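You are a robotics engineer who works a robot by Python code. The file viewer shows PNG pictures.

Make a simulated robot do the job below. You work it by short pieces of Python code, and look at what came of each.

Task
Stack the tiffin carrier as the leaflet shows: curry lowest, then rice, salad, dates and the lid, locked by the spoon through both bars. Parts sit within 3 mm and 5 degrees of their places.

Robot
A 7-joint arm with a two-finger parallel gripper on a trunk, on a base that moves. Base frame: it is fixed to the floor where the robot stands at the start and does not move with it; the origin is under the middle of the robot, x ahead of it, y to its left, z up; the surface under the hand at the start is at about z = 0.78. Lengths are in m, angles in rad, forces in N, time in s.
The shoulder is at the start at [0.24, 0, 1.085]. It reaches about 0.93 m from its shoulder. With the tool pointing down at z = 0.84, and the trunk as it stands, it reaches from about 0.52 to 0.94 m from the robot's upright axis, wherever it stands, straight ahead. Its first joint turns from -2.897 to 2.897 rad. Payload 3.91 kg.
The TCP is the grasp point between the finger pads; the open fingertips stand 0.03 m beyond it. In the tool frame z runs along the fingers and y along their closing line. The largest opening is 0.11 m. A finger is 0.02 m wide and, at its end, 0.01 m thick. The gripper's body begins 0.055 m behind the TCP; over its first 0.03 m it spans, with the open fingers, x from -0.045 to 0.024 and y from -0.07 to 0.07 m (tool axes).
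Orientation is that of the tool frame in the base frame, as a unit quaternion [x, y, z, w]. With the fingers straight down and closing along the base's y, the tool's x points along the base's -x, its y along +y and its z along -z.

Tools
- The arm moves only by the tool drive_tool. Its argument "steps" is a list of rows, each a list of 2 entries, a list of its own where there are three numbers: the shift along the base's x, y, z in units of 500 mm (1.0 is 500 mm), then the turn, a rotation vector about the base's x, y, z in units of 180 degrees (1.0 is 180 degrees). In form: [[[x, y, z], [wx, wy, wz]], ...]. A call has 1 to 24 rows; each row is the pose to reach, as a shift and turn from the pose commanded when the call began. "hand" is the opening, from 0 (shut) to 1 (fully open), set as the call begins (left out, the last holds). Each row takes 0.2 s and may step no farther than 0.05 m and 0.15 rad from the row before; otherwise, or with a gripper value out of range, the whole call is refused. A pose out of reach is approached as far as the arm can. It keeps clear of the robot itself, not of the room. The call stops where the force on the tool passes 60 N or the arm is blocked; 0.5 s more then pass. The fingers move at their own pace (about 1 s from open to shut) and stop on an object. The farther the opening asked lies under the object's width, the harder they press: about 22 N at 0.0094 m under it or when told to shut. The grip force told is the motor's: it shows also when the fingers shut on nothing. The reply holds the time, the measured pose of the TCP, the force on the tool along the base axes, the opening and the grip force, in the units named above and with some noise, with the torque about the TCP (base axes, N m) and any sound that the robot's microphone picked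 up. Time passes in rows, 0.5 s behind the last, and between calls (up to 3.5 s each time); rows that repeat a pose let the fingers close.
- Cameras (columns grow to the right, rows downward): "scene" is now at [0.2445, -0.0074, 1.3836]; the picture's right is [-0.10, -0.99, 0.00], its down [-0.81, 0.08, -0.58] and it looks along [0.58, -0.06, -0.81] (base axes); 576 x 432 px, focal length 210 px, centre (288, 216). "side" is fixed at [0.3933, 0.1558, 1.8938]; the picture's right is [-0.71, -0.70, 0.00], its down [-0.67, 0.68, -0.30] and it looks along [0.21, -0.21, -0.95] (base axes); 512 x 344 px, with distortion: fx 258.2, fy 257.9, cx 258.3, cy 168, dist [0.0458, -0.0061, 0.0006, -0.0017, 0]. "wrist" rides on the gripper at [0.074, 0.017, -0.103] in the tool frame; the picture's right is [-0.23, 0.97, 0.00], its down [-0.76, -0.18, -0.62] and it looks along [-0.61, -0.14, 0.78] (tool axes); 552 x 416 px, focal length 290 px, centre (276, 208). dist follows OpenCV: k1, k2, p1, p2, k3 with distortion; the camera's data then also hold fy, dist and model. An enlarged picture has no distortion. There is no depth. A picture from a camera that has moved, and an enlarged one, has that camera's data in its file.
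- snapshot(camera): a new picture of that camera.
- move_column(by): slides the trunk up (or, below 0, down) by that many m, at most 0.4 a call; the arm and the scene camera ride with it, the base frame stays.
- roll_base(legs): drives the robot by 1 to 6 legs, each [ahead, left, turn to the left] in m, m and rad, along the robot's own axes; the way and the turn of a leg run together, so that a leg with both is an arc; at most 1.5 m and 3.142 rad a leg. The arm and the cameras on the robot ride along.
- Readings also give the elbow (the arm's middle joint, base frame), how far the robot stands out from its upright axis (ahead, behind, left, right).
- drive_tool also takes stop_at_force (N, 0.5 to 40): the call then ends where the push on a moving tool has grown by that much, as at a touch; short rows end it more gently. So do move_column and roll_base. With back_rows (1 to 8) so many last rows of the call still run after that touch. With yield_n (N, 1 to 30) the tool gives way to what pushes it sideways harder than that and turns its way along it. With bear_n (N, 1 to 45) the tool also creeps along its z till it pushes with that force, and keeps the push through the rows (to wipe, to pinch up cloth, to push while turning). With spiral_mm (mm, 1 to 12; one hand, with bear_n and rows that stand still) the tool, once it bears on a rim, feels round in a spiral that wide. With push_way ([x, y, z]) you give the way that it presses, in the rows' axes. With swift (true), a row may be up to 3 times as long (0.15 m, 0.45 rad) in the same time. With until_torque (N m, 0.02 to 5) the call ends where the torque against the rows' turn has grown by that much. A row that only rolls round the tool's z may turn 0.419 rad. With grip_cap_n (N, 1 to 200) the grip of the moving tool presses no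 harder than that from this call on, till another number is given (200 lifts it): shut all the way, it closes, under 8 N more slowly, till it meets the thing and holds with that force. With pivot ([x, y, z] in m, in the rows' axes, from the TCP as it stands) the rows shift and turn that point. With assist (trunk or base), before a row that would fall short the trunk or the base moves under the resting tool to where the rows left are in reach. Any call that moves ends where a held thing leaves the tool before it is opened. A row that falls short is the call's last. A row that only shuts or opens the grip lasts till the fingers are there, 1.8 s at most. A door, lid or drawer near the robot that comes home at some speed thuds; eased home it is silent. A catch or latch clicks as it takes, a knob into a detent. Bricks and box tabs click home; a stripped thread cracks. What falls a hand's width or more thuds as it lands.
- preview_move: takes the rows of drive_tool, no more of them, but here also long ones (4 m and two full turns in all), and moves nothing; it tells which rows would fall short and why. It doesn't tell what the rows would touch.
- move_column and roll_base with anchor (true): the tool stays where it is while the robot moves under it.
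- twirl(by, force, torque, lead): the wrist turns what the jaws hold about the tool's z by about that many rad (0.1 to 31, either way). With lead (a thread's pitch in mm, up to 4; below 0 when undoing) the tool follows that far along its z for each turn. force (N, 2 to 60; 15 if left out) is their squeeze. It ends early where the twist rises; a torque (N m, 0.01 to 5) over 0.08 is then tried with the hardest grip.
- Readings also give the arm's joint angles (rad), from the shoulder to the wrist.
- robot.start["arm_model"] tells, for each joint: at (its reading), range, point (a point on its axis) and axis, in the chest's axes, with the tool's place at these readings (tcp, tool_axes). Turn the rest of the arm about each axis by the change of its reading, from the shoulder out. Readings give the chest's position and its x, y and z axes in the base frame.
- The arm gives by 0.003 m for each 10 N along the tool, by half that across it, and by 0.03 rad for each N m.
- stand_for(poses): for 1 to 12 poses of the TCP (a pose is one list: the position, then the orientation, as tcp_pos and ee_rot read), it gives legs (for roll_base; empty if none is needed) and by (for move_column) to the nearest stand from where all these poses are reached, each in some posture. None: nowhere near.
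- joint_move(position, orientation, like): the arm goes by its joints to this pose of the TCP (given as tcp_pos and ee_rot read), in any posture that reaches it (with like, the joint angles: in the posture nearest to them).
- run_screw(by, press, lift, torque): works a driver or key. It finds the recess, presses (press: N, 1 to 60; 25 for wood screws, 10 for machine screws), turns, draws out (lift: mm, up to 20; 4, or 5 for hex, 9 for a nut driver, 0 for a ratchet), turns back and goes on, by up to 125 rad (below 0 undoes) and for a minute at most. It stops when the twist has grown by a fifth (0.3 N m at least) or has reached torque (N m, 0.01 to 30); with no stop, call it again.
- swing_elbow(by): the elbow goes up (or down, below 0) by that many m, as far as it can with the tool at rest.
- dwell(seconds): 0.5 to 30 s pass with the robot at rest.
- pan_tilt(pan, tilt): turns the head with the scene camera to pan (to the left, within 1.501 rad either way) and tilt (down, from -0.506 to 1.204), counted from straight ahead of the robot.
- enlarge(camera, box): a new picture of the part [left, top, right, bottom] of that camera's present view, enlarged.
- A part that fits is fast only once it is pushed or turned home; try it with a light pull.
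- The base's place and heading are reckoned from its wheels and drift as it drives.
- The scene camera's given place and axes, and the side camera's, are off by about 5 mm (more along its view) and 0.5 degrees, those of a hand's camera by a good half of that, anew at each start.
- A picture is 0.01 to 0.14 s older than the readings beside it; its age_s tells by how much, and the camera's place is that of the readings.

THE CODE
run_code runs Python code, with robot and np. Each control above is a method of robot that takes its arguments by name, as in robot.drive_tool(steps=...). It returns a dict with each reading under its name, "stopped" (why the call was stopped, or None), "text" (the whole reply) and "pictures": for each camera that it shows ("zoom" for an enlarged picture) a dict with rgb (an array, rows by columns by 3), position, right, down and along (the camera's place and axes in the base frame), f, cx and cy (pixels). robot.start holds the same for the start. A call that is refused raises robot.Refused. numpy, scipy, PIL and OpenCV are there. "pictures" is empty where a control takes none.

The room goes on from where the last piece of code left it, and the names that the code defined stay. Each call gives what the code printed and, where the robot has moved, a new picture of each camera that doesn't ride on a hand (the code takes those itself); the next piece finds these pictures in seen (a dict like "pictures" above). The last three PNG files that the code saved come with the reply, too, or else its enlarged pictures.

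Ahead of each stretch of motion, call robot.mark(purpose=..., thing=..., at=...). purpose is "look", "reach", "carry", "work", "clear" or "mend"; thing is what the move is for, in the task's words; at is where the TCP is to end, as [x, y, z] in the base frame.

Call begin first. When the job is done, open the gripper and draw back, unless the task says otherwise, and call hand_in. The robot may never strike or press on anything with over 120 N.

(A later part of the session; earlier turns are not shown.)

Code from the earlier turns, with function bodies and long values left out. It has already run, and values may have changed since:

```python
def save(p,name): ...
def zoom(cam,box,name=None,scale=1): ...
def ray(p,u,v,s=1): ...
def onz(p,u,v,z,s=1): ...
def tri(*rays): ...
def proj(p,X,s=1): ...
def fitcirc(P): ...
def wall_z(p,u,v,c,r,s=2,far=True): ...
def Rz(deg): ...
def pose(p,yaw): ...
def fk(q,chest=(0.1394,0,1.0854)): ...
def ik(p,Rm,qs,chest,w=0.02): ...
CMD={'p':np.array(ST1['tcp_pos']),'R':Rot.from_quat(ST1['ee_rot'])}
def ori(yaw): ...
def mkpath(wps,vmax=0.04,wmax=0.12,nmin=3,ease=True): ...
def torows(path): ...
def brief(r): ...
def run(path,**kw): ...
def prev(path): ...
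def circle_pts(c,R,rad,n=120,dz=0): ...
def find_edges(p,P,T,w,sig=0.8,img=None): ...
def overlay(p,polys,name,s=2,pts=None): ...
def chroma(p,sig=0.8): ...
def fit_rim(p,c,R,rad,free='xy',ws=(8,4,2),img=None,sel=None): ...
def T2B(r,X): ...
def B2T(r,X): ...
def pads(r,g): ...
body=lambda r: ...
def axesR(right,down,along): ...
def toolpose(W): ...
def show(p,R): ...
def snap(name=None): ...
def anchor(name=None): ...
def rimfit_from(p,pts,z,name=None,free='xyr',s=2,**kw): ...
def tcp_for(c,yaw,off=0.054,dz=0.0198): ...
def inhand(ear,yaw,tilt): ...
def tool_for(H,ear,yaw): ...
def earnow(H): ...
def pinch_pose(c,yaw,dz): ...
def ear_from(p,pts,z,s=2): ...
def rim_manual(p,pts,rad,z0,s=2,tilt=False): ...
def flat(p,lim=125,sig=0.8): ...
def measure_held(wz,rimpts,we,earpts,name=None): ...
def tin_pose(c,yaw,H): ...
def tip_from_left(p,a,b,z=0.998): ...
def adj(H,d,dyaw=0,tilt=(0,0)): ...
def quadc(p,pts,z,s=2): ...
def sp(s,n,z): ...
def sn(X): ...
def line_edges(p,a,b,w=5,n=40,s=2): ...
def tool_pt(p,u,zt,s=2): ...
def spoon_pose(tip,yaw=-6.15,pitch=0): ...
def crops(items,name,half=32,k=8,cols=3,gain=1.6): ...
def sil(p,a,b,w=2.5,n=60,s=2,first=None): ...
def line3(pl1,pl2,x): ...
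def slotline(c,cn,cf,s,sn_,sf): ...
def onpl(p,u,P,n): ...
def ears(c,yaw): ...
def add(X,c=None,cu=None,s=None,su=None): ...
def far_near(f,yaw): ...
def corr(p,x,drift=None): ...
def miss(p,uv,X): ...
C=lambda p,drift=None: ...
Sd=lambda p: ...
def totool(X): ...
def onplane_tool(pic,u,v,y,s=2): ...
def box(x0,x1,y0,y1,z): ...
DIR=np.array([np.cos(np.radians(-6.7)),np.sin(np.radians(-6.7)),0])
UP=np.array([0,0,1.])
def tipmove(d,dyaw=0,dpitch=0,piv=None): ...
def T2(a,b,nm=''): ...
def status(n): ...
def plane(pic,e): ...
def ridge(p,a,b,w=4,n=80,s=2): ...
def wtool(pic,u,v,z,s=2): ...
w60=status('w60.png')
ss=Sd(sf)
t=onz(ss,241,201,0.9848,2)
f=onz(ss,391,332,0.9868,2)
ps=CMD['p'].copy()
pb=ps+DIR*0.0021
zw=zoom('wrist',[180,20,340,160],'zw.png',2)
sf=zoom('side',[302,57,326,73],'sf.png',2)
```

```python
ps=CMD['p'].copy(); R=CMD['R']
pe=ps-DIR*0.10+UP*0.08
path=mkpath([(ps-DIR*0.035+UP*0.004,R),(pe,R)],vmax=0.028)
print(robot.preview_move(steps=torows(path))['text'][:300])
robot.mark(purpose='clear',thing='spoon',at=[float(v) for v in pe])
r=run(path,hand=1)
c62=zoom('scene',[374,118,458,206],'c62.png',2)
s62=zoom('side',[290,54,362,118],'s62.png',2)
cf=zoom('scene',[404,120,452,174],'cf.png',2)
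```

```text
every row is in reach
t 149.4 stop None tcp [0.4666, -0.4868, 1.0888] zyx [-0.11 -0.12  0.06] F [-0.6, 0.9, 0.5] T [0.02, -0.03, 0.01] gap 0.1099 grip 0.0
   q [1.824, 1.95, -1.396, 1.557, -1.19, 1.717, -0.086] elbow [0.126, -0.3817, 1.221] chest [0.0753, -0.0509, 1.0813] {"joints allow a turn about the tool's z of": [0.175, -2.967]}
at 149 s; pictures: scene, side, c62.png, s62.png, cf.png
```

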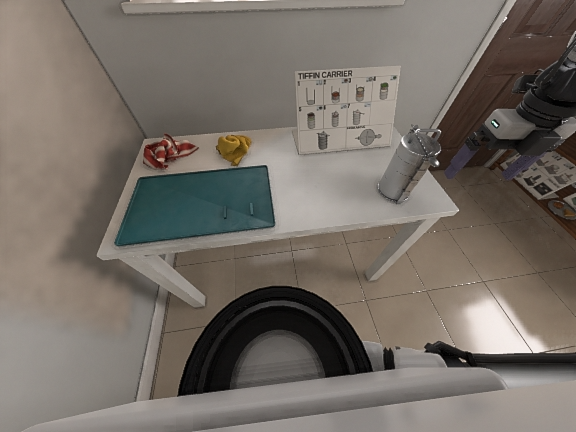

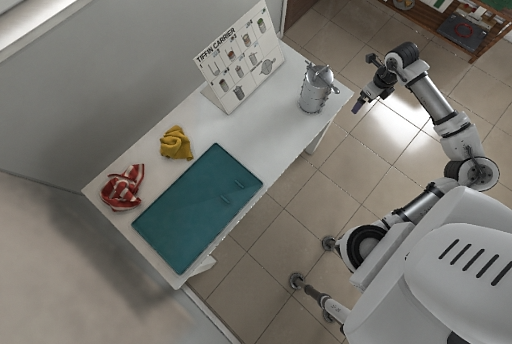

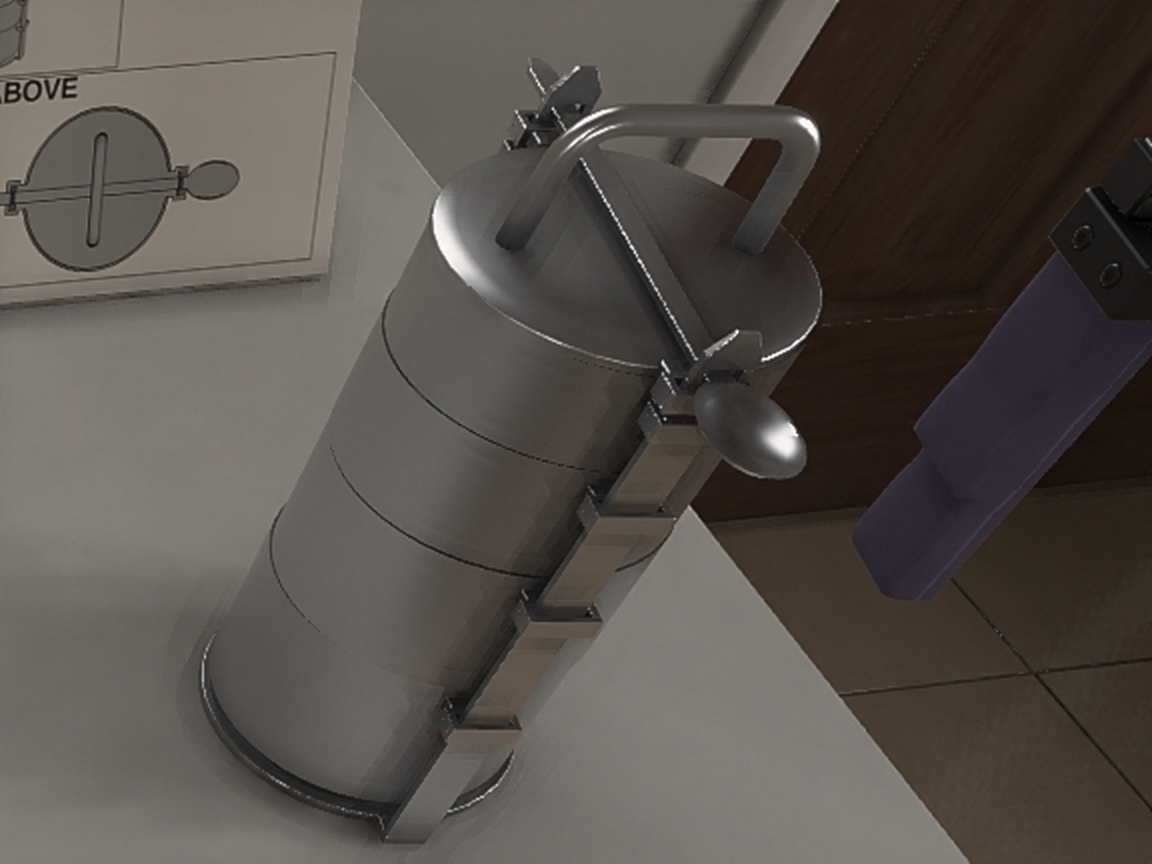

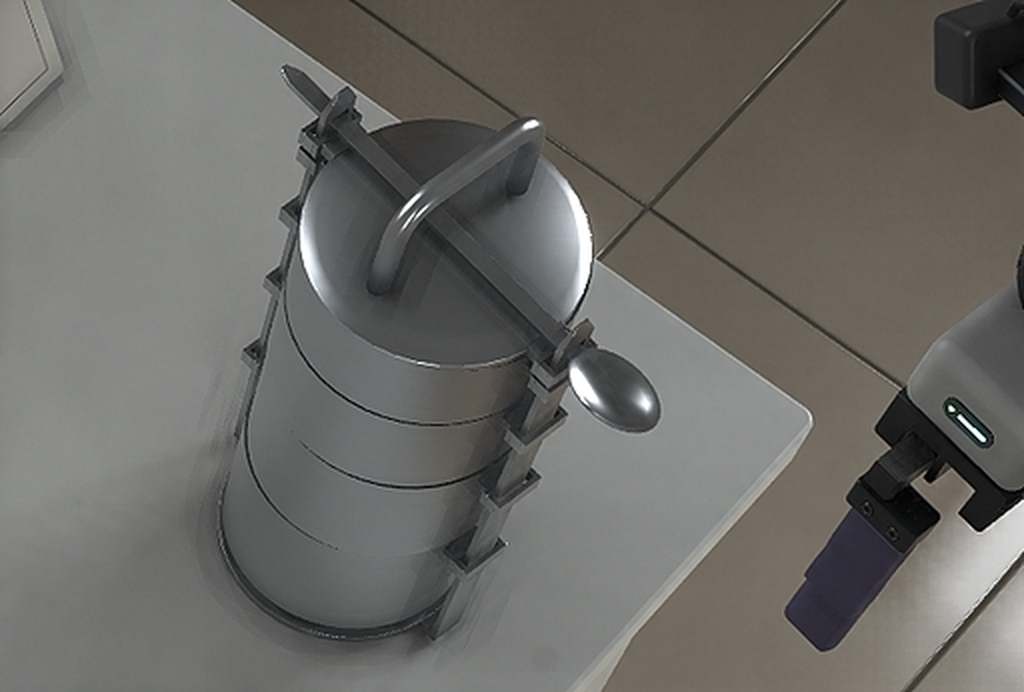

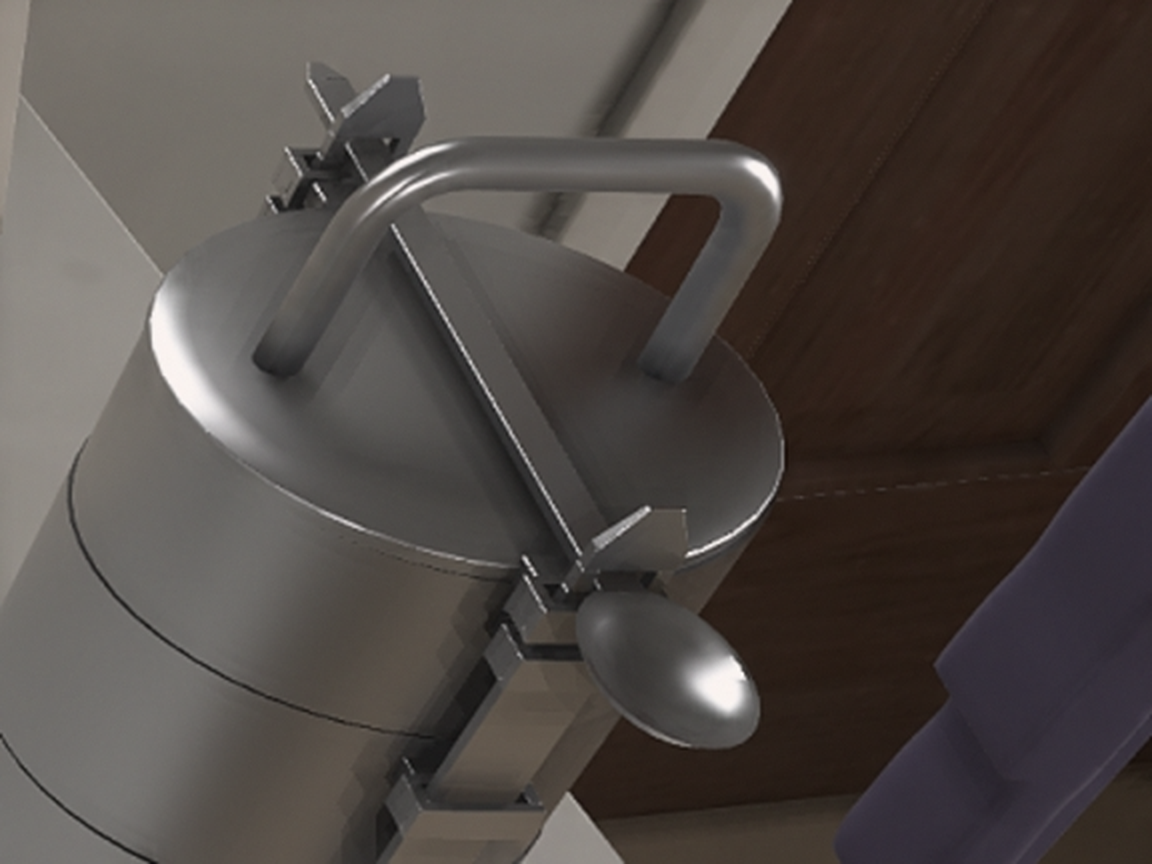

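```python
sf2=zoom('side',[302,57,326,73],'sf2.png',2)
ss=Sd(sf2); t=onz(ss,223,190,0.9848,2); f=onz(ss,391,332,0.9868,2); print('tip beyond far bar centre',(t-f)@DIR-0.00125)
print(np.abs(sf2['rgb'].astype(float)-sf['rgb'].astype(float))[80:190,100:230].mean())
```

```text
tip beyond far bar centre 0.030164892120473956
1.23
at 149 s; pictures: sf2.png
```

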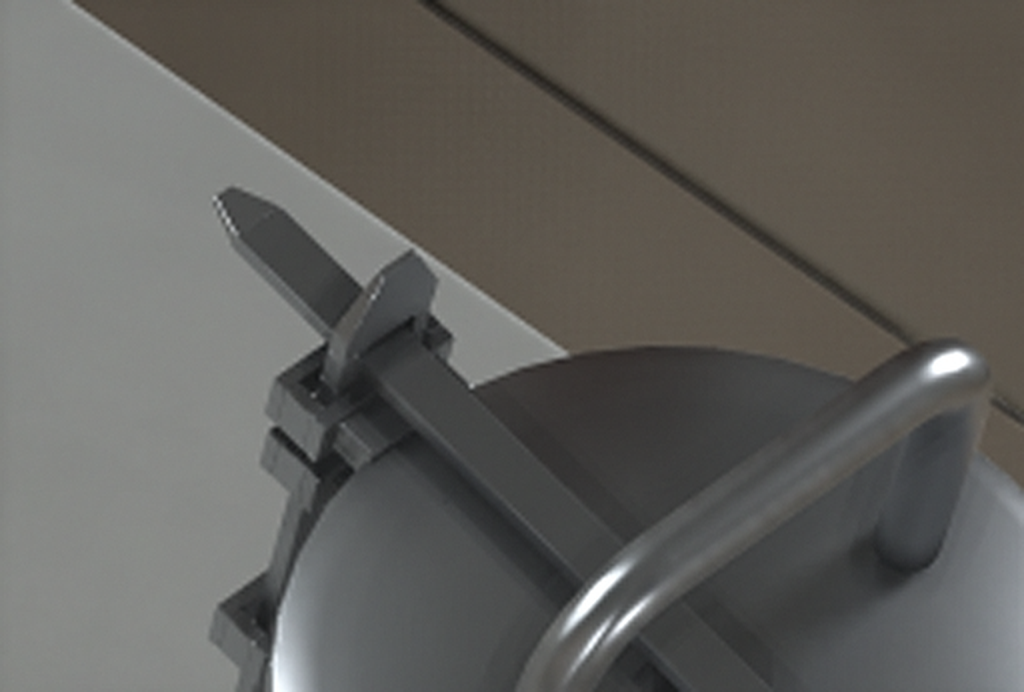

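Request:
hand_in()

```text
Handed in.
```

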